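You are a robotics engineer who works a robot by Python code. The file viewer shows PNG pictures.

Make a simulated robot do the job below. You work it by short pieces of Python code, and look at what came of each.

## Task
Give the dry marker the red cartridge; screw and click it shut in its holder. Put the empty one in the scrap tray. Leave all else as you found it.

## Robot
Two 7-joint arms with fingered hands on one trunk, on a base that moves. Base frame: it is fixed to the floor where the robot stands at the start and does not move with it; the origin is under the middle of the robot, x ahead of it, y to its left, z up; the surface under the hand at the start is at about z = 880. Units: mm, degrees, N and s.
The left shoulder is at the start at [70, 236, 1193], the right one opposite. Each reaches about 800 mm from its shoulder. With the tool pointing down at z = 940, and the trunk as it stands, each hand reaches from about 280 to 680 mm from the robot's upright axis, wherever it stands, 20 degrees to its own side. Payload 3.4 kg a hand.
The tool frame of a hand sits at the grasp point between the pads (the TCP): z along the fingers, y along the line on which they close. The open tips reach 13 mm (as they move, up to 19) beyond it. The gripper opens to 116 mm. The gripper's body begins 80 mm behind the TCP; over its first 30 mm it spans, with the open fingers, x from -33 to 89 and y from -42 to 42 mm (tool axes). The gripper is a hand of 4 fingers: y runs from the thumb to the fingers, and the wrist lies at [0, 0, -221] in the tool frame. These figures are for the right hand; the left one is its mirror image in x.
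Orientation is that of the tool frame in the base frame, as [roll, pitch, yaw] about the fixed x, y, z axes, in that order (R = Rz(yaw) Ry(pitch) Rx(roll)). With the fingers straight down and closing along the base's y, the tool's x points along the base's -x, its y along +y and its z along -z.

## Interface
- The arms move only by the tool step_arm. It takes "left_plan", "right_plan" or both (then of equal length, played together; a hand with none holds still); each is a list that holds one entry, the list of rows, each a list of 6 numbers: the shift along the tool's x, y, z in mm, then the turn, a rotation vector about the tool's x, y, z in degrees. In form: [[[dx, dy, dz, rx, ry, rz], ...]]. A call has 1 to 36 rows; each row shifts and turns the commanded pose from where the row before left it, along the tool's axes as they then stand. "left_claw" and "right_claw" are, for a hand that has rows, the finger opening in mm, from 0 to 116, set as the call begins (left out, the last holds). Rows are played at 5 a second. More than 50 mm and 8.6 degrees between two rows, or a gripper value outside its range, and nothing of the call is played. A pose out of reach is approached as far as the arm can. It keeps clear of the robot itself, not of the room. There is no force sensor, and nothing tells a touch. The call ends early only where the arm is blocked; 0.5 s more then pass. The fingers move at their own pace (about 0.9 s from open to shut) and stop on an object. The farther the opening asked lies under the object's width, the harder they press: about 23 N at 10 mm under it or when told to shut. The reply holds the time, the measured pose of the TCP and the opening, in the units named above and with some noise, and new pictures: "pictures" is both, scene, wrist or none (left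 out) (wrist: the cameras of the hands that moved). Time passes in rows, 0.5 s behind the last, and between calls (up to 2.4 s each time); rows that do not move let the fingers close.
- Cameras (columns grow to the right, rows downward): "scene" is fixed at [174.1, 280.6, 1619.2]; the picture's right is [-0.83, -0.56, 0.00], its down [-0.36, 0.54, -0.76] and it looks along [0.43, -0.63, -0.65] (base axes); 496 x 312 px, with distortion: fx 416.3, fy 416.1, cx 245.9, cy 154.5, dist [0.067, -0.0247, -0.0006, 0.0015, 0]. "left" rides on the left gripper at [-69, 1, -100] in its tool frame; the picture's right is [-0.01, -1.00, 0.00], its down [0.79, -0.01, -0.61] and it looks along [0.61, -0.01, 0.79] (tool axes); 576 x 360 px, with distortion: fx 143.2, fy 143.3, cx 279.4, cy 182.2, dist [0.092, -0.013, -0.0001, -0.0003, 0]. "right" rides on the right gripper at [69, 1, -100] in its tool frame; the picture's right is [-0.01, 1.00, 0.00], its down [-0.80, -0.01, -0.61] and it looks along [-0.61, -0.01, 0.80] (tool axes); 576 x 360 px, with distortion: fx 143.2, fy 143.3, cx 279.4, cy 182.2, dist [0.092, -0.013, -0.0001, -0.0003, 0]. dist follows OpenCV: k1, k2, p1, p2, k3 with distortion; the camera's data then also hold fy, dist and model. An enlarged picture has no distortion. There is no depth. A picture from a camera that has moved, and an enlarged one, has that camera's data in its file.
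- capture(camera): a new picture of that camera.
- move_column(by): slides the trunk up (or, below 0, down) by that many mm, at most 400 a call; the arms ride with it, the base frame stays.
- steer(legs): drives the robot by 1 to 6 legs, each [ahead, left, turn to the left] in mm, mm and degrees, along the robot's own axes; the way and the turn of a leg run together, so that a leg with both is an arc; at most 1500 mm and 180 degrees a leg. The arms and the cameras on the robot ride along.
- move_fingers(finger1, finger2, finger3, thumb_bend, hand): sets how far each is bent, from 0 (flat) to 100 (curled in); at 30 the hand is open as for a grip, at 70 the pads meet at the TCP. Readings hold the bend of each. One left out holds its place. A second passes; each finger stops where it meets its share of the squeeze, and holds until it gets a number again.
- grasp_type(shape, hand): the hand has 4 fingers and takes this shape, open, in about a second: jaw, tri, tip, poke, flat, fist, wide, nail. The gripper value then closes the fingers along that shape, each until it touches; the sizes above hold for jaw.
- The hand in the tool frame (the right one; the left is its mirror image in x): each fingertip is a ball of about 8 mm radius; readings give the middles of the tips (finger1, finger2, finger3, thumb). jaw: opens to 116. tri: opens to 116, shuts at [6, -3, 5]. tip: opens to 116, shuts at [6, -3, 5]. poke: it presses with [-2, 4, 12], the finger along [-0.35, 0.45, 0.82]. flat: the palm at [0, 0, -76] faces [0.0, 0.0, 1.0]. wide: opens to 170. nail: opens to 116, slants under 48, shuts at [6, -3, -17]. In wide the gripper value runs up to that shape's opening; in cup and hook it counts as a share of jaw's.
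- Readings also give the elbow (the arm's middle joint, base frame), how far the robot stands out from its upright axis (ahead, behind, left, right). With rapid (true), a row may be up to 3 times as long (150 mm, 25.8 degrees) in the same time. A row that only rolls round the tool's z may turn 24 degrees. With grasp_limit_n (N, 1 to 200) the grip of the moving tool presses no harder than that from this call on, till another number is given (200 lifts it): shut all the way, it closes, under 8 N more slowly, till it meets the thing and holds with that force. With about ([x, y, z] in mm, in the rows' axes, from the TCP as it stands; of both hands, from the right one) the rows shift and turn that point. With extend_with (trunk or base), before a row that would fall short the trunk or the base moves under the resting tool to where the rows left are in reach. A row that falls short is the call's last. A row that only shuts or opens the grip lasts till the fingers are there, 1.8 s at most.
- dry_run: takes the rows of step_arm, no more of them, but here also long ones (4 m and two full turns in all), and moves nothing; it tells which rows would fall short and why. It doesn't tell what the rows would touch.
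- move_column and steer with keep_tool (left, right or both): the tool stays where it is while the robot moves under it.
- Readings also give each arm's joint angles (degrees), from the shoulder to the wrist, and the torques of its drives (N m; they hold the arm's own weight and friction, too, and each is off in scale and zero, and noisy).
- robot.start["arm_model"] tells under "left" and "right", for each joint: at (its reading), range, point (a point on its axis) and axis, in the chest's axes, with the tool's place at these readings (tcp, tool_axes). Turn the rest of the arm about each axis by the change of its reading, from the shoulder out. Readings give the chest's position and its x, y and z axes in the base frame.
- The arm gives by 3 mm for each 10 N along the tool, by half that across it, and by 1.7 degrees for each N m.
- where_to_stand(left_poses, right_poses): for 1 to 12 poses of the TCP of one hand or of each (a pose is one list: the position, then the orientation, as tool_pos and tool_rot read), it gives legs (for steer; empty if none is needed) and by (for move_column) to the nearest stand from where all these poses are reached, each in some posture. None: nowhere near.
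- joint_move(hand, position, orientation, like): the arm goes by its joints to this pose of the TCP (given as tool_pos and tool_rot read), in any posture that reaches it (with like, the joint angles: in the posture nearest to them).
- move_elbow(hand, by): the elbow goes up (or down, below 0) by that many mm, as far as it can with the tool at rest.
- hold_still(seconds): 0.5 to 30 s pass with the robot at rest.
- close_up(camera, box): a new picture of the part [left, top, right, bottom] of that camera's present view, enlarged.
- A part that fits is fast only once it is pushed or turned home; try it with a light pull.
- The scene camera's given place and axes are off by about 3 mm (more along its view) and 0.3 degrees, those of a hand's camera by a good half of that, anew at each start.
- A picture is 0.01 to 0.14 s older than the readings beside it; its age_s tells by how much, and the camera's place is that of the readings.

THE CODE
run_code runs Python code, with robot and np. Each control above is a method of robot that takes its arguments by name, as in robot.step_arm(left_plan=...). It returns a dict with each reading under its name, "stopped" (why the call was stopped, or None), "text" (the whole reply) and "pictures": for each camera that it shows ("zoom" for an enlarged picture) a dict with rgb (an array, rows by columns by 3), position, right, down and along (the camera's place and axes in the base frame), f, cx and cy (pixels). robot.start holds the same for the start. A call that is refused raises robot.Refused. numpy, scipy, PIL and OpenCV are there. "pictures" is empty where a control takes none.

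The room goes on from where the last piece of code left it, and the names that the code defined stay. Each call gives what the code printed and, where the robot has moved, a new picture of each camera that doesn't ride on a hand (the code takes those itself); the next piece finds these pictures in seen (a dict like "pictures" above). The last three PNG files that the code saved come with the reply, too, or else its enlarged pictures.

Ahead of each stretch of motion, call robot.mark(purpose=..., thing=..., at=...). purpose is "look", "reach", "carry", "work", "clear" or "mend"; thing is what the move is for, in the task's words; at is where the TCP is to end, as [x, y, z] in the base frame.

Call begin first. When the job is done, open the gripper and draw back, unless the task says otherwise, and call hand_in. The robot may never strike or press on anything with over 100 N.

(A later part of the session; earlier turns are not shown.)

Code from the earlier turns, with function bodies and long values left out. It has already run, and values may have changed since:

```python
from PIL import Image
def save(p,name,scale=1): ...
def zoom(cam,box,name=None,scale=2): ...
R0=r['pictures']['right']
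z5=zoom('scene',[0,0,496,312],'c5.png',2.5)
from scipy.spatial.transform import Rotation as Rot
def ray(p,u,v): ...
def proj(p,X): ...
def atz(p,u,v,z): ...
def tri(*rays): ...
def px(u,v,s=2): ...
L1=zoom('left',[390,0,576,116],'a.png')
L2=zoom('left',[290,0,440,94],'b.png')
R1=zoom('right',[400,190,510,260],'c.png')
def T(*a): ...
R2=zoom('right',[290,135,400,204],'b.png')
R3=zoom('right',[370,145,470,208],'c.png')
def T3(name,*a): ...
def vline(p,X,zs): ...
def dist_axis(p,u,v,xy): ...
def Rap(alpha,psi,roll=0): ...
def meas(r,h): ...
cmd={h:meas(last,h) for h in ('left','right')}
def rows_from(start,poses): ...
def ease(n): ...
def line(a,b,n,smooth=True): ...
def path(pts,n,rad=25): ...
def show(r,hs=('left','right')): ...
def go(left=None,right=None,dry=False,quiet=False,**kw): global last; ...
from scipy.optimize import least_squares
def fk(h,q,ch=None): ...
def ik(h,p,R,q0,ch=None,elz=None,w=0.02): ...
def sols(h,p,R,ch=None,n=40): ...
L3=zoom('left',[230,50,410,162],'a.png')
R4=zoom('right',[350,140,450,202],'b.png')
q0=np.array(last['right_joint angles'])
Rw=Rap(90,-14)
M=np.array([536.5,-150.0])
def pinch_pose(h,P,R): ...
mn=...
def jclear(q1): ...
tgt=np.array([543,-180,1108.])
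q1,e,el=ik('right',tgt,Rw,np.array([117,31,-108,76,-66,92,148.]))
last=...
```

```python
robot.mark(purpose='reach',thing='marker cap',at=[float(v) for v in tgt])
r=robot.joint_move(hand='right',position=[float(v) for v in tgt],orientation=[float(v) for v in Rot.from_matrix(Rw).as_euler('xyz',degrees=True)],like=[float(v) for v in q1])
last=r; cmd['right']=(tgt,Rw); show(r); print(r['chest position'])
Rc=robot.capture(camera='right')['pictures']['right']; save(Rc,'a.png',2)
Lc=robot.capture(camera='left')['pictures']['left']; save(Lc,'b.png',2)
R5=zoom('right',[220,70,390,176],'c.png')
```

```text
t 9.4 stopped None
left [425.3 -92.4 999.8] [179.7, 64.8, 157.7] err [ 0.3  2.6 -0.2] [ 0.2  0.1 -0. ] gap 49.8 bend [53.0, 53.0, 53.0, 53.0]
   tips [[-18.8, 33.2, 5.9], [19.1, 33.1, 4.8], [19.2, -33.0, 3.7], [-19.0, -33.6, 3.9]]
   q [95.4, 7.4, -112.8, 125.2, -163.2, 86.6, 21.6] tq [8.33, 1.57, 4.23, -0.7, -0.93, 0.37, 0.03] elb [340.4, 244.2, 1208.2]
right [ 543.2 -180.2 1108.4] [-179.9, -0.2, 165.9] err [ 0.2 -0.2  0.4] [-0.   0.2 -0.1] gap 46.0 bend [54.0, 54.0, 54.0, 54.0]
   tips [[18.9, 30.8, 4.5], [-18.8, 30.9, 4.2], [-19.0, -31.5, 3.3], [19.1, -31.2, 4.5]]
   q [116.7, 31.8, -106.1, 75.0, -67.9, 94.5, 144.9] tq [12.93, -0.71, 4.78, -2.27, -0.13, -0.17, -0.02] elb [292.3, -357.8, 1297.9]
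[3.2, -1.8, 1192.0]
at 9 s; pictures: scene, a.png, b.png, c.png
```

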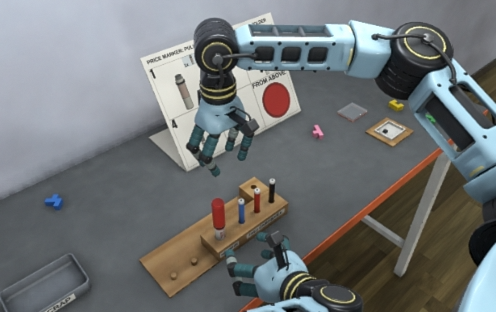

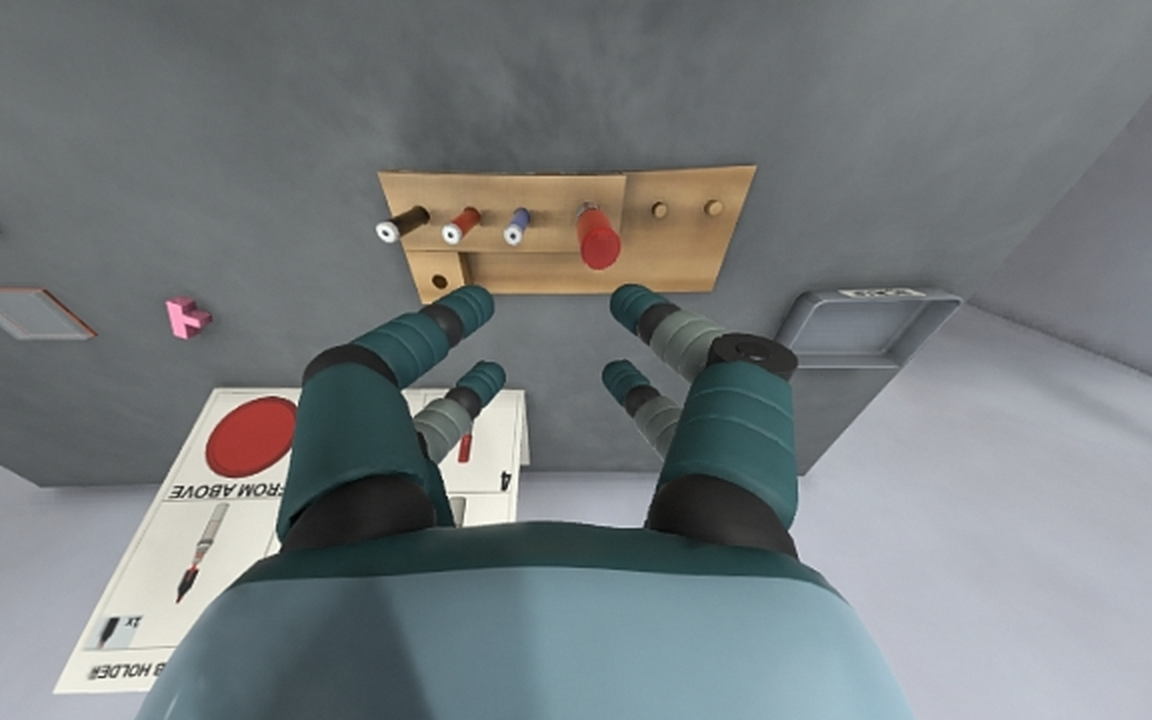

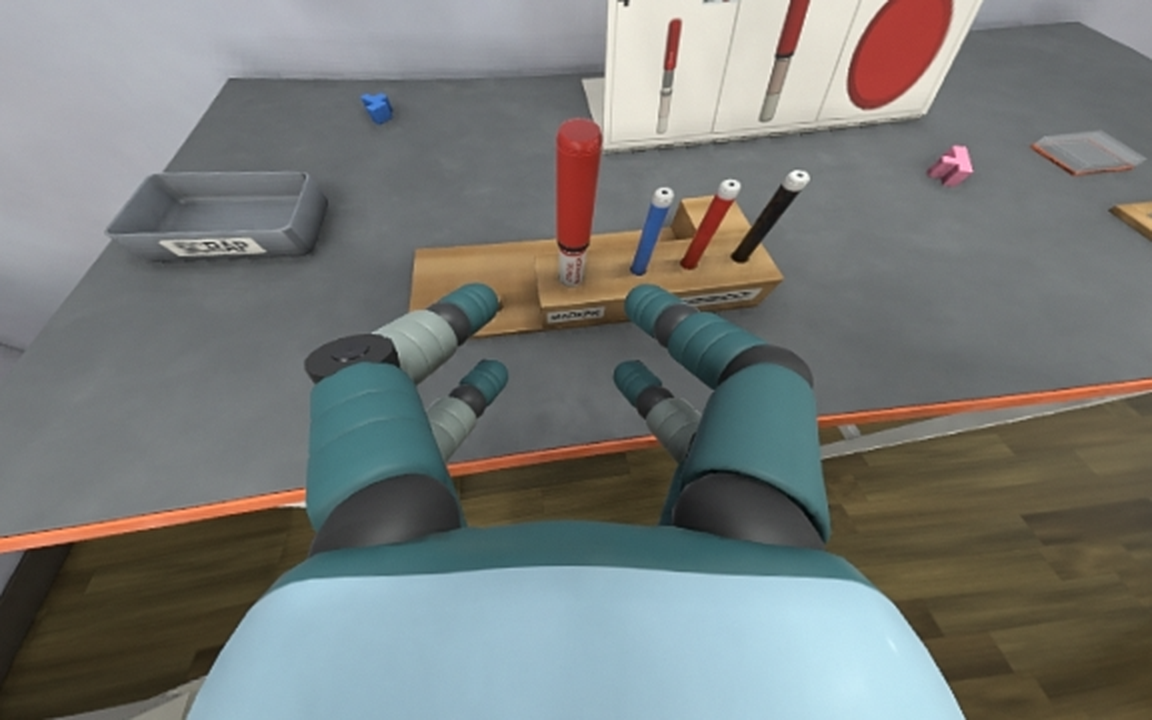

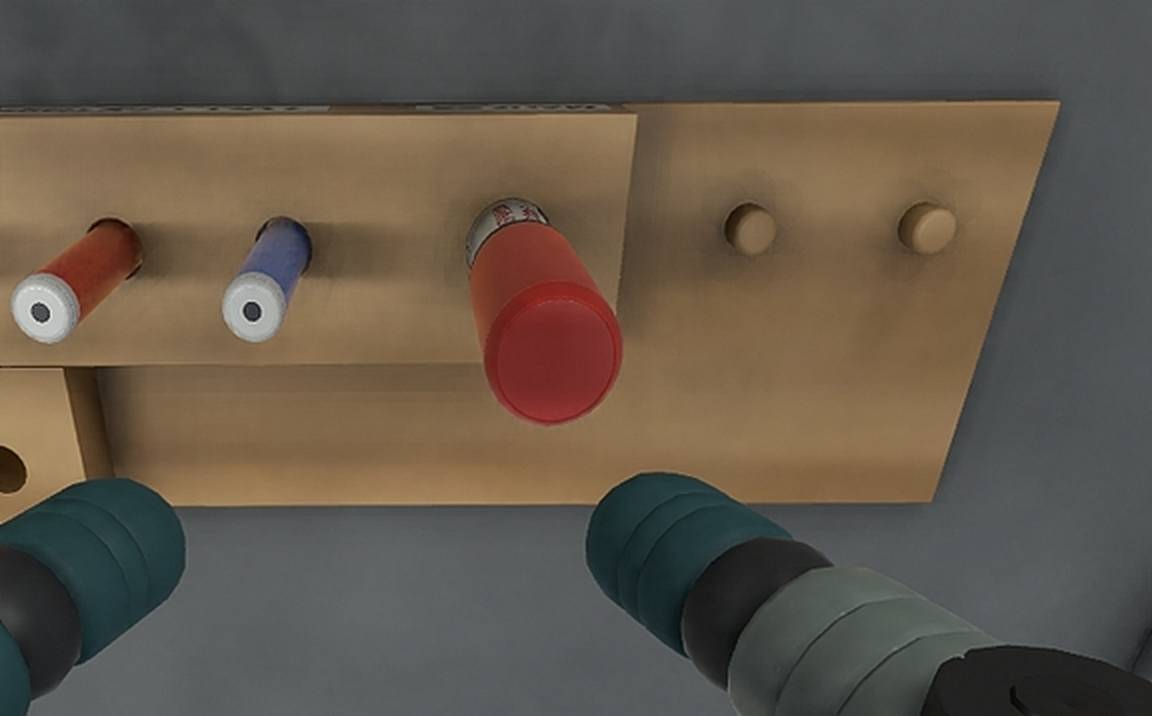

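```python
print('cap',atz(R5,*px(556,359),1019),T((R5,556,359),(L1,637,289),(R1,416,267),(L3,390,94),(R4,684,607)))
print('cap R only',T((R5,556,359),(R1,416,267),(R4,684,607)))
print('red',atz(R5,*px(40,312),980.5),'blue',atz(R5,*px(252,311),980.5))
print('peg1',atz(R5,*px(756,231),897.5),'peg2',atz(R5,*px(935,231),897.5))
print('c4',atz(R5,*px(637,114),915),'board',atz(R5,*px(1060,101),885.5),atz(R5,*px(933,501),885.5))
print('hole',atz(R5,*px(508,240),915))
# finger links in the tool frame from the hand's own camera (plane x=+19)
def tool_ray(p,u,v,pose):
    o,d=ray(p,*px(u,v)); P,R=pose; return R.T@(o-P),R.T@d
pose=meas(last,'right')
for nm,(u,v) in dict(tipR=(631,304),djR=(658,324),mjR=(752,368),baseR=(712,520),tipL=(473,305),djL=(440,325),mjL=(345,378),baseL=(375,520)).items():
    o,d=tool_ray(Rc,u,v,pose); print(nm,o+d*(19-o[0])/d[0])
```

```text
cap [ 536.  -151.1 1019. ] (array([ 536.7, -149.9, 1019. ]), [1.41, 0.92, 1.71, 1.07, 0.68])
cap R only (array([ 535.5, -151.5, 1021.5]), [0.34, 0.44, 0.58])
red [ 510.3 -253.9  980.5] blue [ 521.6 -209.9  980.5]
peg1 [553.1 -83.4 897.5] peg2 [565.7 -35.  897.5]
c4 [ 514.8 -115.1  915. ] board [544.4   1.  885.5] [655.3 -26.3 885.5]
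hole [ 534.5 -151.5  915. ]
tipR [19.  27.5  2. ]
djR [ 19.   33.5 -13.7]
mjR [ 19.   51.2 -38.3]
baseR [ 19.   24.3 -77.5]
tipL [ 19.  -33.3   2.2]
djL [ 19.  -40.8 -13.3]
mjL [ 19.  -55.5 -41.1]
baseL [ 19.  -29.9 -77. ]
at 9 s; pictures: none, as the robot has not moved
```

```python
from PIL import ImageDraw
def sphere_outline(p,C,r,n=60):
    o=np.array(p['position']); d=C-o; D=np.linalg.norm(d); d=d/D
    a=np.cross(d,[0.3,0.5,0.8]); a/=np.linalg.norm(a); b=np.cross(d,a)
    rr=r*np.sqrt(1-(r/D)**2); c=o+d*(D-r*r/D); t=np.linspace(0,2*np.pi,n)
    return c+rr*(np.outer(np.cos(t),a)+np.outer(np.sin(t),b))
def circle(C,r,n=60,axis=(0,0,1)):
    d=np.array(axis,float); a=np.cross(d,[0.3,0.9,0.1]); a/=np.linalg.norm(a); b=np.cross(d,a); t=np.linspace(0,2*np.pi,n)
    return np.array(C,float)+r*(np.outer(np.cos(t),a)+np.outer(np.sin(t),b))
def overlay(p,curves,name,s=2):
    im=Image.fromarray(np.asarray(p['rgb']).astype(np.uint8)); im=im.resize((int(im.width*s),int(im.height*s)),Image.LANCZOS); d=ImageDraw.Draw(im)
    for c in curves:
        uv=(proj(p,c)+.5)*s-.5; d.line([tuple(x) for x in uv],fill=(0,255,0),width=1)
    im.save(name)
def tips_w(r,h):
    P,R=meas(r,h); return [P+R@np.array(t) for t in r[h+'_fingertips']]
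zr=zoom('right',[215,135,345,216]); overlay(zr,[sphere_outline(zr,c,8) for c in tips_w(last,'right')],'a.png')
zl=zoom('left',[215,135,345,216]); overlay(zl,[sphere_outline(zl,c,8) for c in tips_w(last,'left')],'b.png')
P,R=meas(last,'right'); print(R.T@(zr['position']-P))
P,R=meas(last,'left'); print(R.T@(zl['position']-P))
```

```text
[  68.1    0.1 -100.6]
[ -66.8    0.1 -101.6]
at 9 s; pictures: a.png, b.png
```

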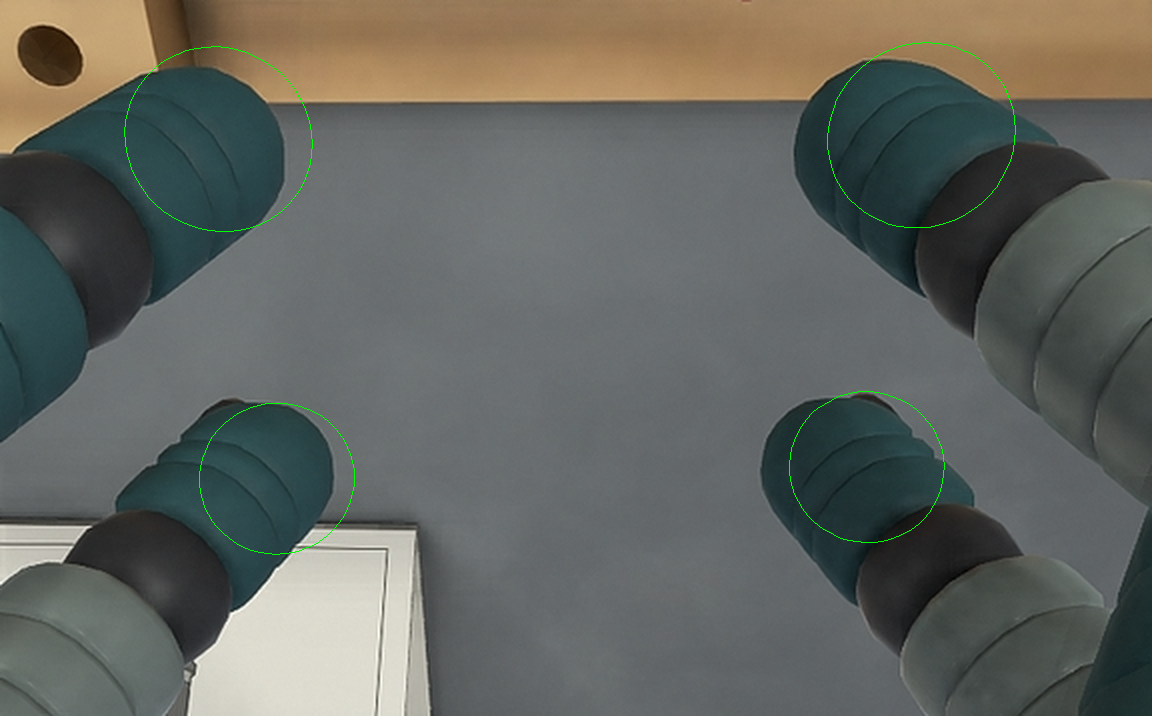

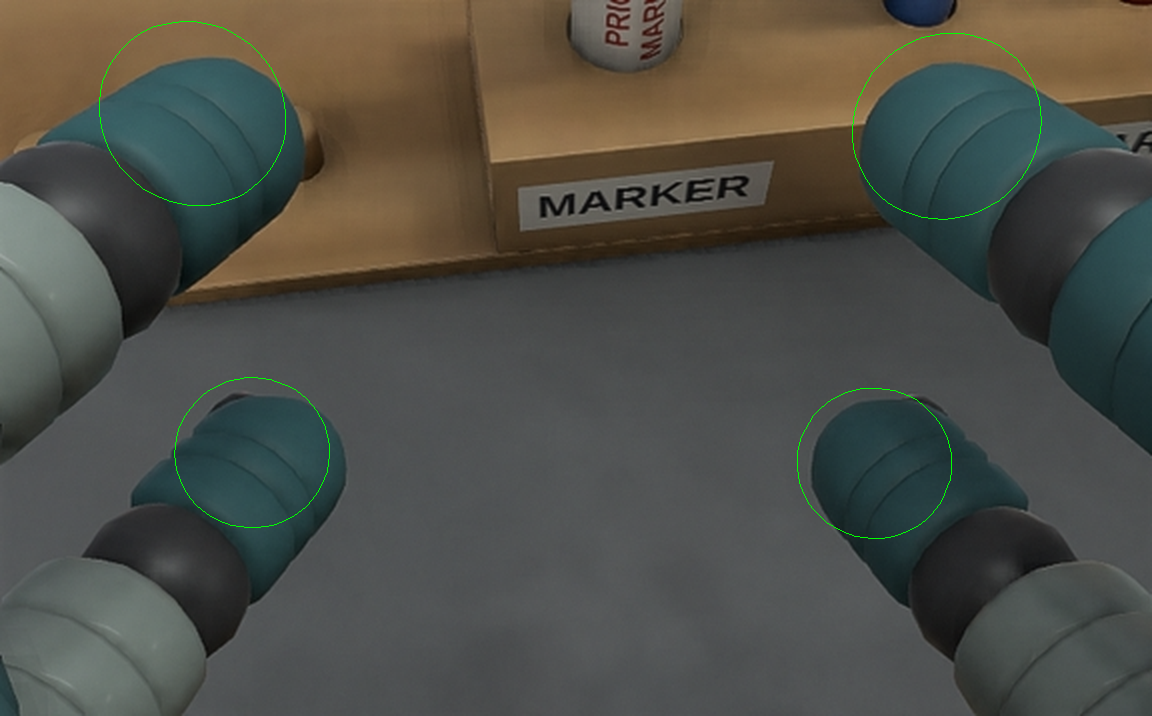

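```python
np.set_printoptions(precision=2)
for h in ('right','left'):
    for i in range(4):
        r=robot.capture(camera=h); p=r['pictures'][h]
        print(h,p['position'],np.round(p['along'],4).tolist(),np.round(p['right'],4).tolist(),p['age_s'],r.get('time'),r.get(h+'_tool_pos'))
print(r.keys())
for nm,p,rr,h in (('Lstart',L1,robot.start,'left'),('Rstart',R0,robot.start,'right'),('Rc',Rc,last,'right'),('Lc',Lc,last,'left')):
    P,R=meas(rr,h); print(nm,R.T@(p['position']-P),np.round(R.T@p['right'],4).tolist(),np.round(R.T@p['along'],4).tolist())
```

```text
right [ 477.6 -163.4 1209.2] [0.5843, -0.1521, -0.7971] [0.2518, 0.9677, 0.0] 0.037 None None
right [ 477.6 -163.4 1209.2] [0.5843, -0.1521, -0.7971] [0.2518, 0.9677, 0.0] 0.037 None None
right [ 477.6 -163.4 1209.2] [0.5843, -0.1521, -0.7971] [0.2518, 0.9677, 0.0] 0.037 None None
right [ 477.6 -163.4 1209.2] [0.5843, -0.1521, -0.7971] [0.2518, 0.9677, 0.0] 0.037 None None
left [ 366.4  -68.7 1103.5] [0.4268, -0.1778, -0.8868] [-0.3735, -0.9276, 0.0062] 0.025 None None
left [ 366.4  -68.7 1103.5] [0.4268, -0.1778, -0.8868] [-0.3735, -0.9276, 0.0062] 0.025 None None
left [ 366.4  -68.7 1103.5] [0.4268, -0.1778, -0.8868] [-0.3735, -0.9276, 0.0062] 0.025 None None
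left [ 366.4  -68.7 1103.5] [0.4268, -0.1778, -0.8868] [-0.3735, -0.9276, 0.0062] 0.025 None None
dict_keys(['stopped', 'text', 'taken', 'pictures'])
Lstart [-69.4   1.2 -98.9] [-0.0095, -1.0, 0.0016] [0.6077, -0.0046, 0.7941]
Rstart [  67.9     1.48 -100.8 ] [-0.0071, 0.9999, 0.0009] [-0.6077, -0.0052, 0.7942]
Rc [  68.07    0.14 -100.56] [-0.0085, 0.9999, -0.0018] [-0.6065, -0.0038, 0.795]
Lc [ -66.8     0.11 -101.6 ] [-0.0083, -1.0, -0.0021] [0.6055, -0.0067, 0.7959]
at 9 s; pictures: none, as the robot has not moved
```

```python
np.set_printoptions(precision=1)
M=np.array([536.3,-149.7]); PEG1=np.array([553.5,-81.7]); PEG2=np.array([566.1,-33.3]); RED=np.array([510.7,-252.3])
MOUNT={'right':(np.array([68.5,1,-100.3]),np.array([-0.008,1,0.]),np.array([-0.607,-0.0045,0.7946]),np.array([0,1.7,0.])),
       'left':(np.array([-68.5,1,-100.3]),np.array([-0.009,-1,0.]),np.array([0.607,-0.0055,0.7946]),np.array([0,0.3,0.]))}
def camaxes(h):
    _,rt,al,_=MOUNT[h]; al=al/np.linalg.norm(al); rt=rt-al*(rt@al); rt/=np.linalg.norm(rt)
    return np.array([rt,np.cross(al,rt),al]).T
def campose(p,h):
    """tool pose from the picture's own camera data"""
    R=Rot.from_matrix(np.array([p['right'],p['down'],p['along']]).T@camaxes(h).T).as_matrix()
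    return np.array(p['position'])-R@MOUNT[h][0],R
def fix(p,h):
    P,R=campose(p,h); q=dict(p); q['position']=np.array(p['position'])+R@MOUNT[h][3]; q['tool']=(P,R); return q
def hz(h,box,name=None,s=2): return fix(zoom(h,box,name,s),h)
def hc(h,name=None):
    p=robot.capture(camera=h)['pictures'][h]
    if name: save(p,name,2)
    return fix(p,h)
def PP(h,xy,z,R): return pinch_pose(h,[xy[0],xy[1],z],R)
robot.mark(purpose='reach',thing='marker cap',at=[float(v) for v in PP('right',M,1001,Rw)[0]])
Rp=path([cmd['right'],PP('right',M,1055,Rw),PP('right',M,1001,Rw)],10,rad=18)
r=go(right=Rp)
zr=hz('right',[215,110,345,191],'a.png'); print(zr['tool'][0])
zl=hz('left',[215,20,375,120],'b.png'); print(zl['tool'][0])
zs=zoom('scene',[170,150,290,250],'c.png')
```

```text
t 11.9 stopped None
right [ 554.5 -154.6 1005.1] [-179.8, -0.1, 166.0] err [-0.2 -0.3 -0.4] [-0.2  0.1  0. ] gap 46.0 bend [54.0, 54.0, 54.0, 54.0]
   tips [[18.9, 30.8, 4.5], [-18.8, 30.9, 4.2], [-19.0, -31.5, 3.3], [19.1, -31.2, 4.5]]
   q [107.5, 28.3, -110.6, 76.2, -72.2, 82.4, 147.9] tq [13.7, -0.52, 5.03, -1.86, -0.03, -0.15, -0.02] elb [317.1, -342.6, 1258.1]
[ 555.1 -154.5 1005.7]
[423.4 -92.6 999.1]
at 12 s; pictures: scene, a.png, b.png, c.png
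```

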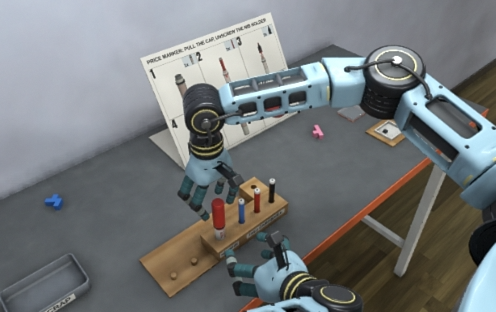

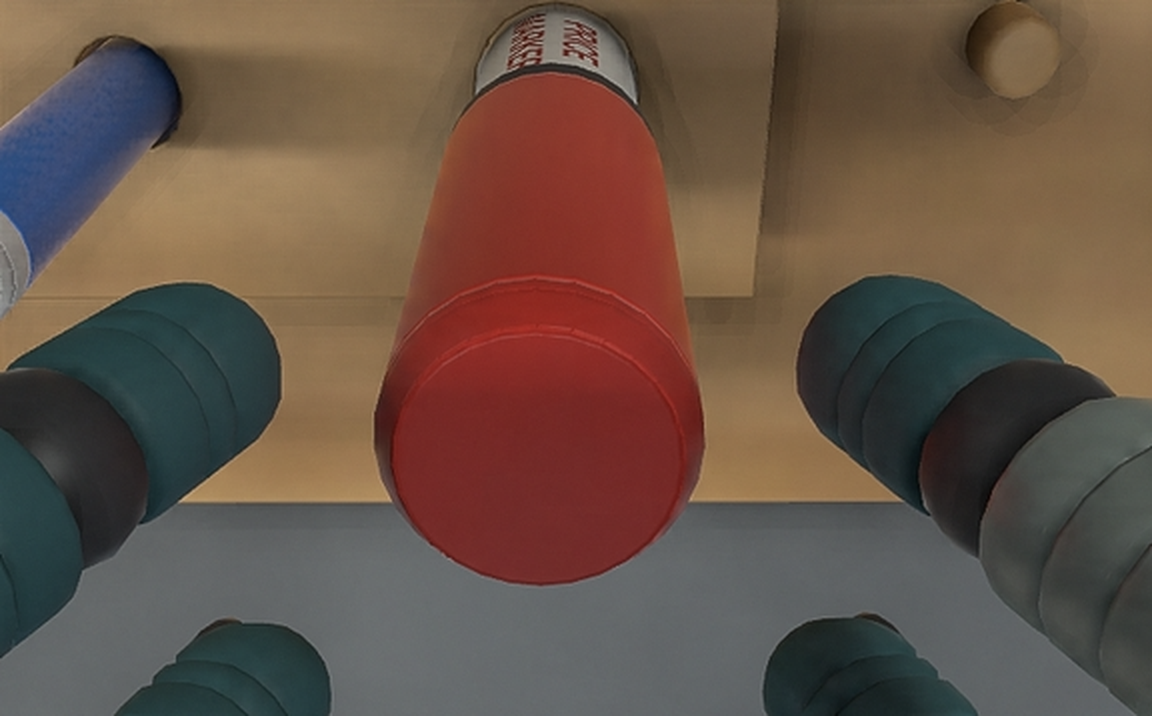

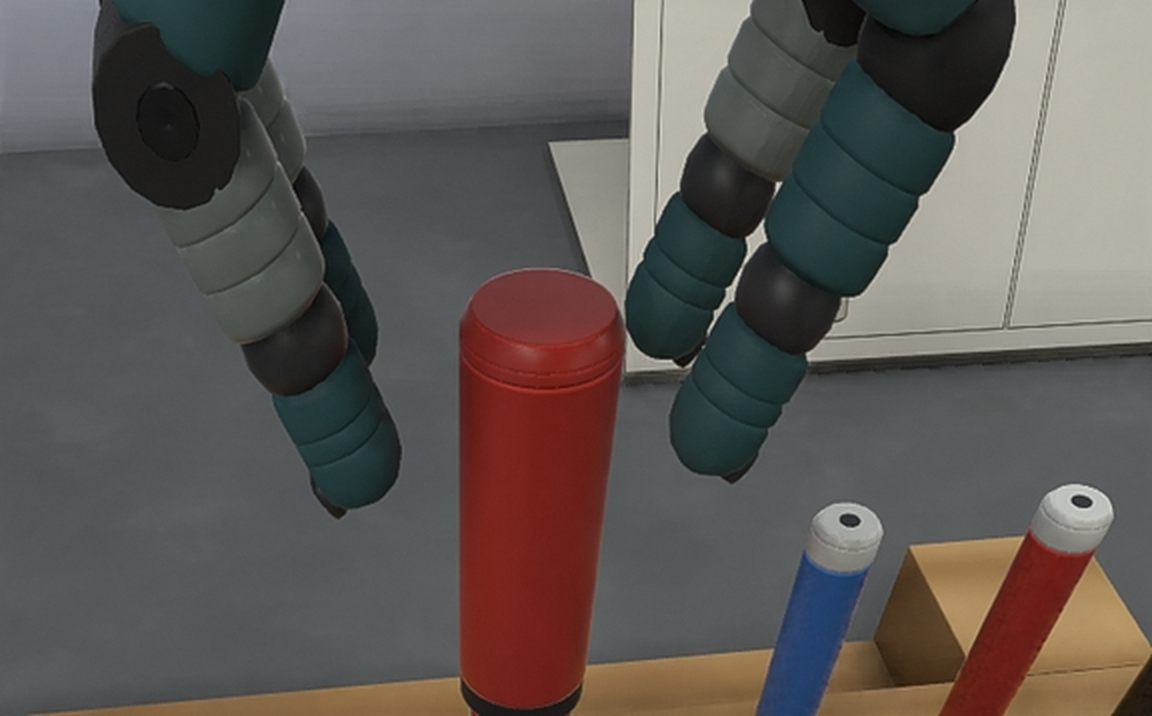

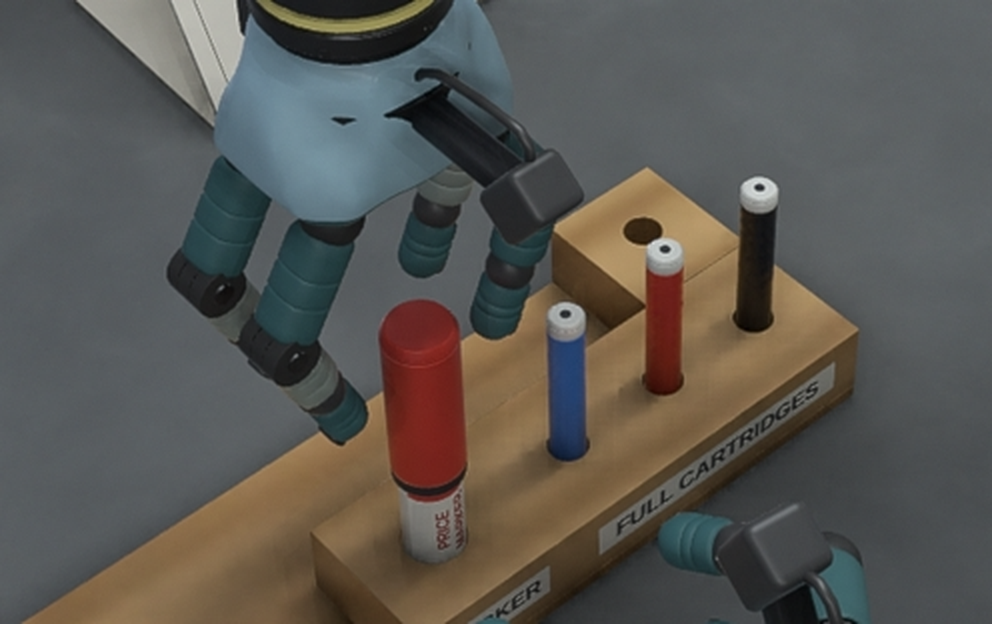

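```python
c=T((zr,539,457),(zl,544,307)); print('cap top',c, atz(zr,*px(539,457),1019))
P,R=zr['tool']; print('in tool',R.T@(c[0]-P))
print('hole front',atz(zr,*px(556,3),915),'peg1',atz(zr,*px(1017,57),897.5))
before=hz('left',[255,100,325,150],'a.png')
if abs((R.T@(c[0]-P))[0]-19)<2:
    robot.mark(purpose='work',thing='marker cap',at=[float(v) for v in PP('right',M,1011,Rw)[0]])
    r=go(right=[cmd['right']],right_claw=0)
    r=go(right=line(cmd['right'],PP('right',M,1011,Rw),4))
    after=hz('left',[255,100,325,150],'b.png')
    zr=hz('right',[215,110,345,191],'c.png'); print(zr['tool'][0])
```

```text
cap top (array([ 537.4, -150.2, 1017. ]), [0.05, 0.05]) [ 536.3 -149.9 1019. ]
in tool [ 18.3  -0.1 -11.2]
hole front [ 525.3 -146.9  915. ] peg1 [553.2 -82.5 897.5]
t 13.5 stopped None
right [ 554.4 -154.6 1005.3] [-179.8, -0.1, 166.0] err [-0.3 -0.3 -0.2] [-0.2  0.1  0. ] gap 17.2 bend [62.0, 69.0, 69.0, 61.0]
   tips [[20.0, 18.7, 4.4], [-19.7, 8.4, 5.3], [-18.4, -9.4, 4.8], [18.7, -20.7, 5.1]]
   q [107.5, 28.3, -110.7, 76.2, -72.2, 82.3, 147.9] tq [13.06, -0.36, 5.06, -2.07, -0.13, -0.05, -0.05] elb [317.1, -342.6, 1258.1]
t 15.0 stopped None
right [ 555.  -153.5 1015.4] [-179.8, 0.0, 166.0] err [ 0.3  0.8 -0.1] [-0.2  0.  -0. ] gap 14.9 bend [64.0, 72.0, 71.0, 62.0]
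   tips [[19.4, 16.4, 4.3], [-18.6, 5.2, 3.9], [-18.7, -5.5, 4.6], [18.9, -18.3, 3.9]]
   q [108.4, 28.2, -110.1, 75.7, -71.7, 83.5, 147.6] tq [13.4, -0.62, 5.23, -2.14, -0.14, -0.07, -0.04] elb [315.0, -340.2, 1264.0]
[ 555.8 -154.1 1017.1]
at 15 s; pictures: scene, a.png, b.png, c.png
```

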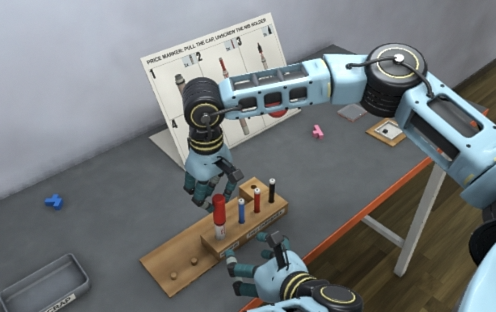

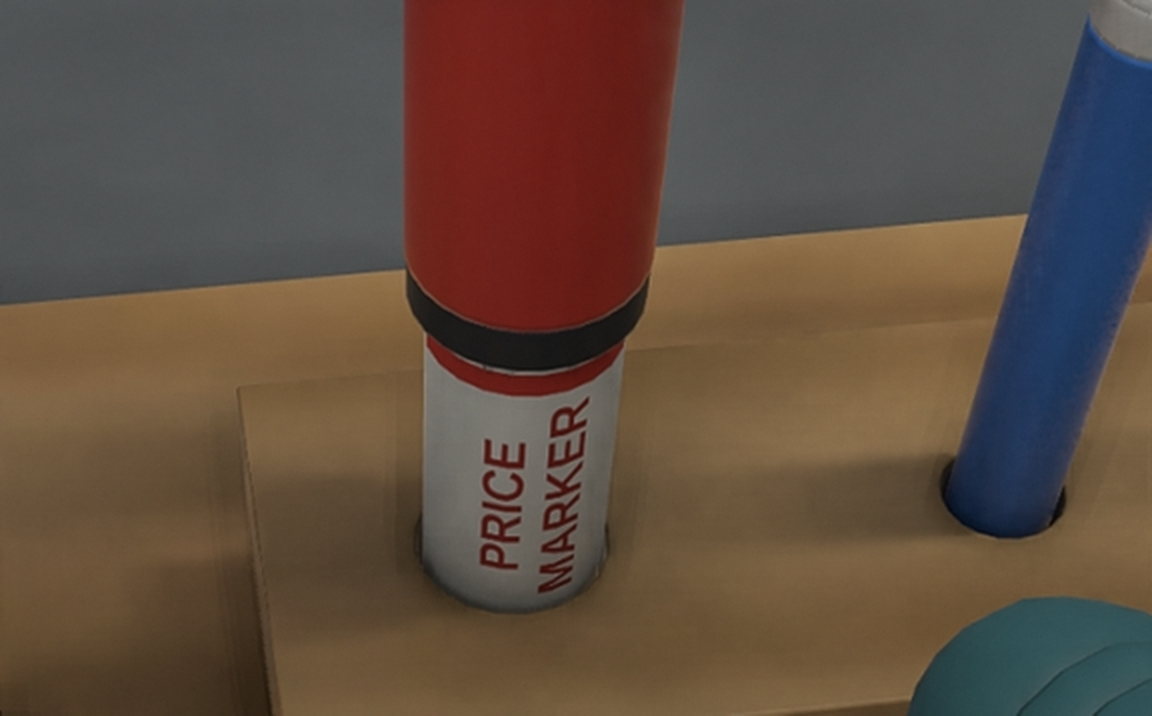

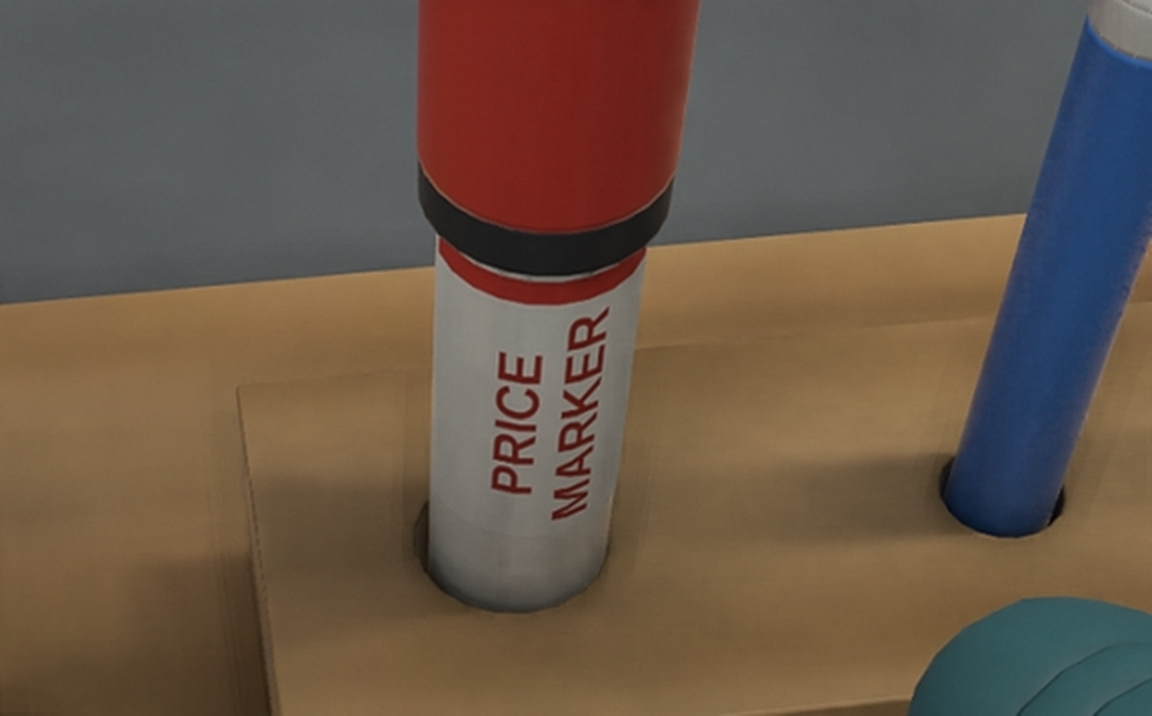

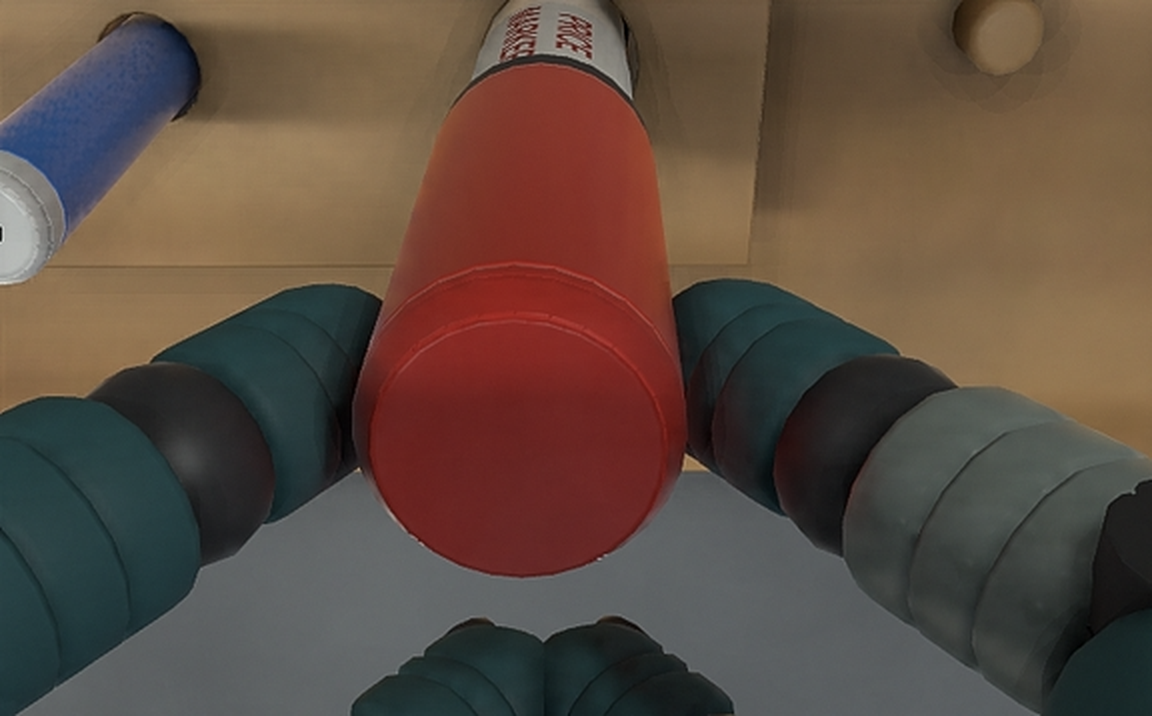

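```python
PL,RL=meas(robot.start,'left'); PR,RR=meas(robot.start,'right')
def f(v):
    x0,x1,w,z0,z1=v
    obs=[((x0,w,z0),(452,540)),((x0,-w,z0),(470,527)),((x1,-w,z0),(498,552)),((x1,-w,z1),(498,585)),((x1,w,z1),(481,600)),((x0,w,z1),(456,575))]
    e=[proj(z5,PL+RL@np.array(a))-np.array(px(*b,2.5)) for a,b in obs]
    e+=[proj(z5,PR+RR@np.array(a))-np.array(px(*b,2.5)) for a,b in [((-x1,w,z0),(798,187)),((-x1,w,z1),(793,220))]]
    return np.concatenate(e)
s=least_squares(f,[33,55,10,-150,-120]); print(s.x,s.fun)
a=hc('right','a.png'); b=hc('left','b.png')
```

```text
[  31.1   50.1    4.9 -121.4  -93.8] [-0.1  0.6 -2.   0.7 -0.9 -2.5  0.8 -1.   2.5 -1.7  0.6  1.4 -1.1  1.8 -0.6  0.8]
at 15 s; pictures: a.png, b.png
```

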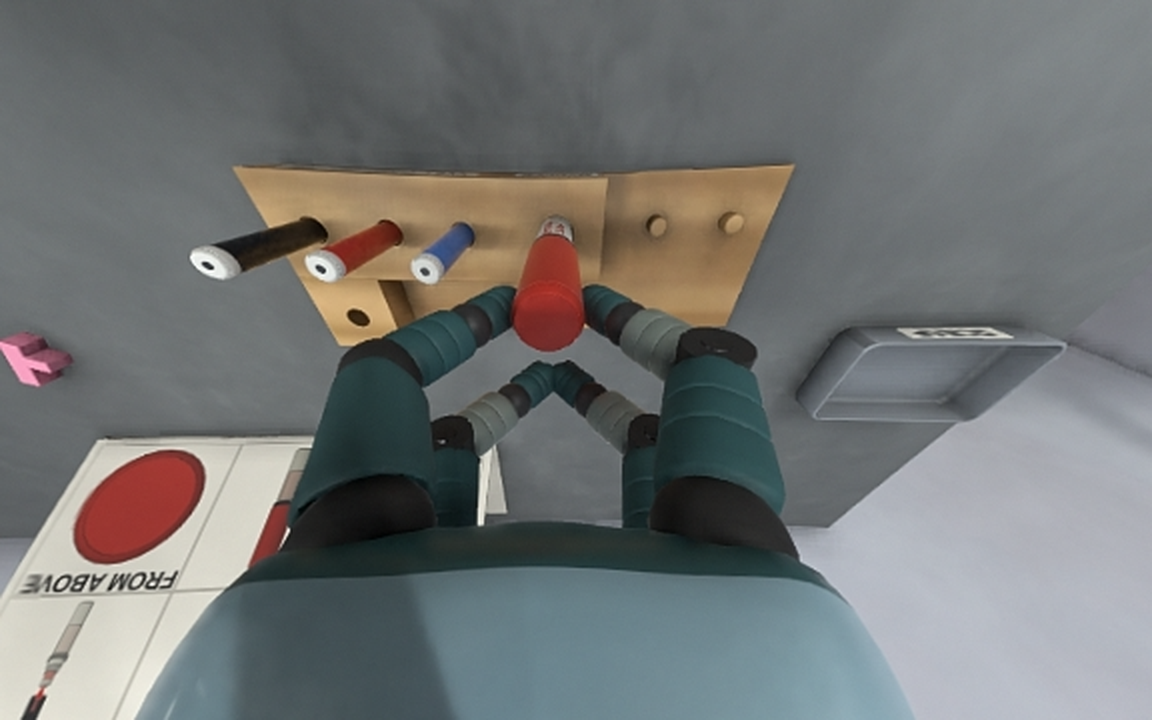

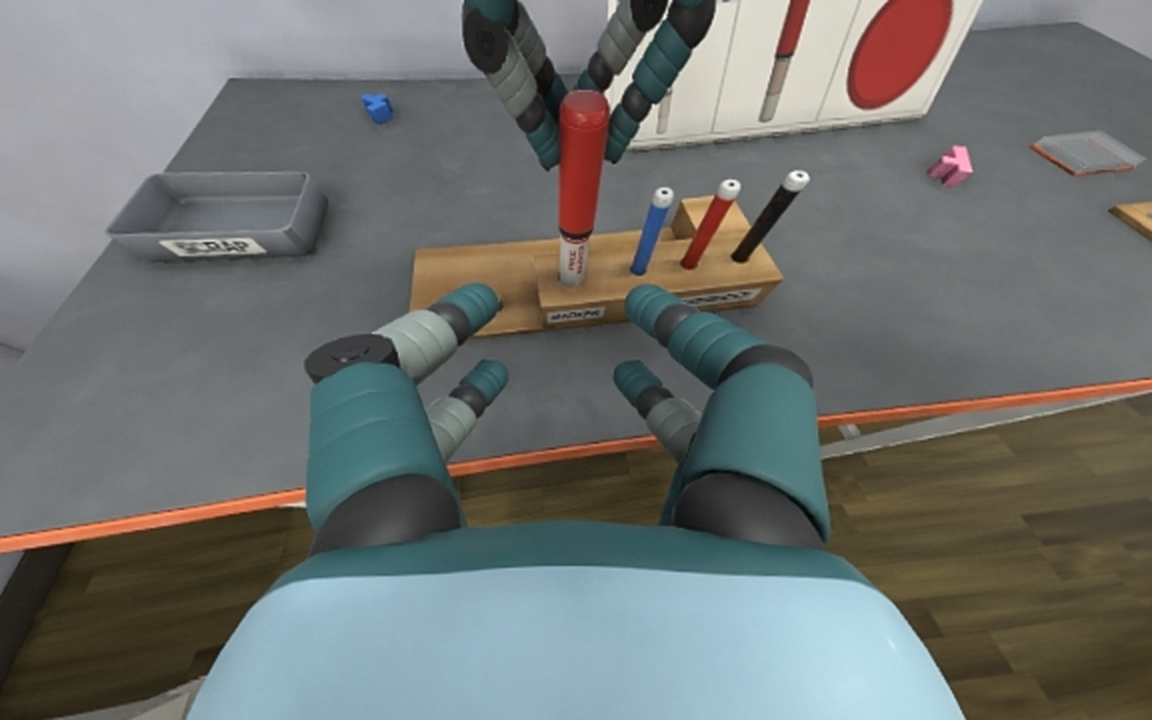

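```python
RA=np.radians(-14.2); NV=np.array([np.cos(RA),np.sin(RA),0]); UV=np.array([-np.sin(RA),np.cos(RA),0]); M3=np.r_[M,0]
def rk(n,u,z): return M3+n*NV+u*UV+np.array([0,0,z])
def tork(X): X=np.asarray(X)-M3; return np.stack([X@NV,X@UV,X[...,2]],-1)
def finger(x,ty,tz,s):
    b=np.array([27,-80.]); t=np.array([ty,tz]); d=t-b; D=min(np.linalg.norm(d),97.6)
    an=np.arctan2(d[0],d[1])+np.arccos((48**2+D*D-49.7**2)/(2*48*D)); m=b+48*np.array([np.sin(an),np.cos(an)])
    out=[]
    for k in np.linspace(0,1,5): q=b+(m-b)*k; out.append([x,s*q[0],q[1],12.5 if k<1 else 14])
    for k,r in zip(np.linspace(0,1,7)[1:],(11,10.5,10,9.5,9,8.5)): q=m+(t-m)*k; out.append([x,s*q[0],q[1],r])
    return out
def tipz(y): return 4.8 if y<=66 else 4.8-(y-66)**2*0.0224
def hand(h,pose,ys):
    """ys: tip offsets of finger1,finger2,finger3,thumb"""
    S=[]
    for (x,s),y in zip(((19,1),(-19,1),(-19,-1),(19,-1)),ys): S+=finger(x,y,tipz(y),s)
    for x in (-18,0,18):
        for y in (-27,-9,9,27):
            for z in (-92,-110): S.append([x,y,z,17])
    for z in (-135,-155,-175): S.append([0,0,z,36])
    S.append([0,0,-221,48]); S.append([75,0,-108,18]); S.append([52,0,-118,11]); S+=[[-41,0,-101,12],[-41,0,-115,12]]
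    S=np.array(S,float)
    if h=='left': S[:,0]*=-1
    return np.c_[S[:,:3]@pose[1].T+pose[0],S[:,3]]
def sbox(X,lo,hi):
    c=(np.array(lo)+hi)/2; e=(np.array(hi)-lo)/2; q=np.abs(X-c)-e
    return np.linalg.norm(np.maximum(q,0),axis=1)+np.minimum(q.max(1),0)
def scyl(X,n,u,r,z0,z1):
    q=np.c_[np.hypot(X[:,0]-n,X[:,1]-u)-r,np.abs(X[:,2]-(z0+z1)/2)-(z1-z0)/2]
    return np.linalg.norm(np.maximum(q,0),axis=1)+np.minimum(q.max(1),0)
def env(S,extra=None,skip=()):
    X=tork(S[:,:3]); D=dict(table=sbox(X,[-146,-900,840],[450,500,880]),board=sbox(X,[-30,-180,870],[85,150,885.5]),block=sbox(X,[-30,-180,870],[30,30,915]),
      peg1=scyl(X,0,70,6,880,897.5),peg2=scyl(X,0,120,6,880,897.5),blue=scyl(X,0,-60.5,6.5,900,981),red=scyl(X,0,-105.5,6.5,900,981),black=scyl(X,0,-150.5,6.5,900,981))
    for k,v in (extra or {}).items(): D[k]=scyl(X,*v)
    return {k:round(float((v-S[:,3]).min()),1) for k,v in D.items() if k not in skip}
def hh(A,B): return round(float((np.linalg.norm(A[:,None,:3]-B[None,:,:3],axis=2)-A[:,None,3]-B[None,:,3]).min()),1)
print(tork(np.r_[PEG1,0]),tork(np.r_[PEG2,0]),tork(np.r_[RED,0]),tork([515.2,-113.4,915]))
SW=np.vstack([hand('right',PP('right',M,975,Rap(90,a)),[24,24,24,24]) for a in range(0,360,15)])
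res=[]
for al in (8,12,16,20,24):
  for be in (10,15,20,25,30,35,40,45):
    for zp in (936,939):
      pose=PP('left',M,zp,Rap(al,-14.2-be))
      dh=hh(hand('left',pose,[15,50,80,15]),SW)
      for y2 in (35,42,50,58,66):
        for y3 in (66,80,92):
            e=env(hand('left',pose,[15,y2,y3,15])); res.append((min(min(e.values()),dh),al,be,zp,y2,y3,dh,e))
res.sort(key=lambda r:-r[0])
for r_ in res[:12]: print(r_)
print()
for r_ in [x for x in res if x[5]==66][:6]: print(r_)
```

```text
[-0.  70.1  0. ] [  0.3 120.2   0. ] [   0.4 -105.7    0. ] [-29.4  30.  915. ]
(4.0, 12, 15, 936, 42, 92, 5.1, {'table': 7.2, 'board': 4.8, 'block': 4.0, 'peg1': 6.3, 'peg2': 44.2, 'blue': 28.0, 'red': 35.7, 'black': 66.3})
(4.0, 12, 15, 939, 42, 92, 4.9, {'table': 10.2, 'board': 7.8, 'block': 4.0, 'peg1': 7.5, 'peg2': 44.9, 'blue': 28.0, 'red': 35.7, 'black': 66.3})
(3.6, 12, 20, 939, 42, 92, 4.1, {'table': 10.2, 'board': 7.8, 'block': 3.6, 'peg1': 4.8, 'peg2': 39.1, 'blue': 30.2, 'red': 43.9, 'black': 73.9})
(3.2, 12, 20, 936, 42, 92, 4.2, {'table': 7.2, 'board': 4.8, 'block': 3.6, 'peg1': 3.2, 'peg2': 38.4, 'blue': 30.2, 'red': 43.9, 'black': 73.9})
(2.8, 12, 15, 939, 50, 92, 4.9, {'table': 10.2, 'board': 7.8, 'block': 7.0, 'peg1': 2.8, 'peg2': 43.9, 'blue': 28.0, 'red': 35.7, 'black': 66.3})
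(2.3, 8, 15, 939, 42, 92, 10.7, {'table': 2.3, 'board': 7.3, 'block': 3.4, 'peg1': 6.4, 'peg2': 43.4, 'blue': 28.1, 'red': 33.3, 'black': 64.5})
(2.3, 8, 20, 939, 42, 92, 9.9, {'table': 2.3, 'board': 7.3, 'block': 2.7, 'peg1': 3.0, 'peg2': 37.8, 'blue': 30.3, 'red': 41.5, 'black': 71.9})
(2.2, 12, 25, 939, 42, 80, 3.9, {'table': 10.2, 'board': 7.8, 'block': 2.8, 'peg1': 2.2, 'peg2': 33.9, 'blue': 30.1, 'red': 43.6, 'black': 79.2})
(2.2, 12, 25, 939, 42, 92, 3.9, {'table': 10.2, 'board': 7.8, 'block': 2.8, 'peg1': 2.2, 'peg2': 33.9, 'blue': 31.7, 'red': 52.1, 'black': 81.8})
(1.9, 12, 45, 939, 58, 66, 4.9, {'table': 10.2, 'board': 7.8, 'block': 8.8, 'peg1': 1.9, 'peg2': 21.3, 'blue': 35.8, 'red': 67.7, 'black': 106.0})
(1.9, 12, 45, 939, 58, 80, 4.9, {'table': 10.2, 'board': 7.8, 'block': 8.8, 'peg1': 1.9, 'peg2': 21.3, 'blue': 35.8, 'red': 71.7, 'black': 106.2})
(1.9, 12, 45, 939, 58, 92, 4.9, {'table': 10.2, 'board': 7.8, 'block': 8.8, 'peg1': 1.9, 'peg2': 21.3, 'blue': 35.8, 'red': 80.3, 'black': 114.6})

(1.9, 12, 45, 939, 58, 66, 4.9, {'table': 10.2, 'board': 7.8, 'block': 8.8, 'peg1': 1.9, 'peg2': 21.3, 'blue': 35.8, 'red': 67.7, 'black': 106.0})
(1.5, 12, 45, 939, 66, 66, 4.9, {'table': 10.2, 'board': 7.8, 'block': 13.5, 'peg1': 1.5, 'peg2': 21.8, 'blue': 35.8, 'red': 67.7, 'black': 106.0})
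(1.3, 12, 45, 939, 50, 66, 4.9, {'table': 10.2, 'board': 7.8, 'block': 2.2, 'peg1': 1.3, 'peg2': 22.2, 'blue': 35.8, 'red': 67.7, 'black': 106.0})
(1.1, 12, 40, 939, 66, 66, 3.9, {'table': 10.2, 'board': 7.8, 'block': 9.8, 'peg1': 1.1, 'peg2': 22.1, 'blue': 34.7, 'red': 61.9, 'black': 100.4})
(0.8, 12, 30, 939, 42, 66, 4.9, {'table': 10.2, 'board': 7.8, 'block': 1.1, 'peg1': 0.8, 'peg2': 29.6, 'blue': 25.2, 'red': 50.5, 'black': 89.9})
(0.7, 12, 40, 939, 58, 66, 3.9, {'table': 10.2, 'board': 7.8, 'block': 9.8, 'peg1': 0.7, 'peg2': 21.6, 'blue': 34.7, 'red': 61.9, 'black': 100.4})
at 15 s; pictures: none, as the robot has not moved
```

```python
def PL2(xy,z,R):
    """left TCP pose with the lower (far from camera) pair's middle at the point"""
    return (np.array([xy[0],xy[1],z],float)-R@np.array([19,0,4.5]),R)
SWc=np.vstack([hand('right',PP('right',M,975,Rap(90,a)),[15,6,6,15]) for a in range(0,360,10)])
SWo=np.vstack([hand('right',PP('right',M,975,Rap(90,a)),[24,24,24,24]) for a in range(0,360,10)])
for al in (0,4,8):
  for be in (15,20,25,30,35):
    for yu in (66,80):
      pose=PL2(M,931,Rap(al,-14.2-be)); H=hand('left',pose,[yu,15,15,yu])
      e=env(H); 
      pg=[hh(H,hand('right',PP('right',PEG2,931,Rap(90,a)),[22,22,22,22])) for a in (-14,30,76)]
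      print(al,be,yu,'sweep',hh(H,SWc),hh(H,SWo),'block',e['block'],'blue',e['blue'],'red',e['red'],'table',e['table'],'peg2',pg)
```

```text
0 15 66 sweep 9.9 3.6 block 6.0 blue 2.1 red 29.9 table 17.0 peg2 [-16.7, 5.2, 24.8]
0 15 80 sweep 17.0 10.0 block 6.0 blue 14.2 red 23.3 table 17.0 peg2 [-17.9, -3.3, 24.0]
0 20 66 sweep 9.9 3.6 block 6.0 blue 7.4 red 33.8 table 17.0 peg2 [-18.0, 3.7, 24.8]
0 20 80 sweep 16.9 9.9 block 6.0 blue 18.9 red 29.5 table 17.0 peg2 [-18.7, -8.2, 23.9]
0 25 66 sweep 9.9 3.6 block 6.0 blue 12.6 red 38.3 table 17.0 peg2 [-18.7, 4.1, 25.8]
0 25 80 sweep 17.0 10.0 block 6.0 blue 23.9 red 36.1 table 17.0 peg2 [-18.4, -10.1, 25.2]
0 30 66 sweep 9.9 3.6 block 6.1 blue 17.9 red 43.3 table 17.0 peg2 [-19.8, 3.8, 22.2]
0 30 80 sweep 16.9 9.9 block 6.1 blue 29.1 red 43.0 table 17.0 peg2 [-18.7, -8.2, 22.2]
0 35 66 sweep 9.9 3.6 block 6.3 blue 23.1 red 48.6 table 17.0 peg2 [-21.0, 2.9, 13.2]
0 35 80 sweep 17.0 10.0 block 6.3 blue 33.8 red 49.9 table 17.0 peg2 [-19.1, -6.8, 13.2]
4 15 66 sweep 9.1 2.7 block 7.4 blue -0.2 red 28.4 table 24.4 peg2 [-16.2, 4.3, 26.3]
4 15 80 sweep 14.1 7.1 block 7.4 blue 12.5 red 21.1 table 24.4 peg2 [-18.5, -5.4, 25.4]
4 20 66 sweep 9.1 2.7 block 7.4 blue 5.0 red 31.9 table 24.4 peg2 [-18.3, 3.6, 26.7]
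4 20 80 sweep 14.1 7.1 block 7.4 blue 17.0 red 27.1 table 24.4 peg2 [-20.8, -9.4, 25.8]
4 25 66 sweep 9.1 2.7 block 7.4 blue 10.2 red 36.1 table 24.4 peg2 [-20.7, 4.1, 27.7]
4 25 80 sweep 14.1 7.1 block 7.4 blue 21.9 red 33.6 table 24.4 peg2 [-21.7, -9.7, 27.0]
4 30 66 sweep 9.1 2.7 block 7.4 blue 15.5 red 40.9 table 24.4 peg2 [-21.6, 3.9, 22.4]
4 30 80 sweep 14.1 7.1 block 7.4 blue 27.0 red 40.4 table 24.4 peg2 [-20.9, -7.8, 22.4]
4 35 66 sweep 9.1 2.7 block 7.4 blue 20.8 red 46.1 table 24.4 peg2 [-22.4, 3.0, 12.8]
4 35 80 sweep 14.1 7.1 block 7.4 blue 32.2 red 47.3 table 24.4 peg2 [-21.7, -6.6, 12.8]
8 15 66 sweep 8.3 1.5 block 7.5 blue -2.4 red 27.0 table 31.9 peg2 [-17.3, 3.6, 28.1]
8 15 80 sweep 11.3 4.2 block 7.5 blue 10.9 red 19.0 table 31.9 peg2 [-20.7, -7.2, 27.3]
8 20 66 sweep 8.3 1.5 block 7.5 blue 2.7 red 30.0 table 31.9 peg2 [-17.9, 3.8, 28.5]
8 20 80 sweep 11.3 4.1 block 7.5 blue 15.2 red 24.8 table 31.9 peg2 [-20.2, -10.0, 27.6]
8 25 66 sweep 8.3 1.5 block 7.5 blue 7.9 red 34.0 table 31.9 peg2 [-19.9, 4.2, 29.9]
8 25 80 sweep 11.3 4.2 block 7.5 blue 20.0 red 31.1 table 31.9 peg2 [-22.5, -8.7, 28.0]
8 30 66 sweep 8.3 1.5 block 7.5 blue 13.2 red 38.6 table 31.9 peg2 [-22.5, 3.9, 22.9]
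8 30 80 sweep 11.3 4.1 block 7.5 blue 25.0 red 37.8 table 31.9 peg2 [-22.7, -7.0, 22.9]
8 35 66 sweep 8.3 1.5 block 7.5 blue 18.4 red 43.6 table 31.9 peg2 [-24.2, 3.0, 13.2]
8 35 80 sweep 11.3 4.2 block 7.5 blue 30.2 red 44.6 table 31.9 peg2 [-23.6, -5.8, 13.2]
at 15 s; pictures: none, as the robot has not moved
```

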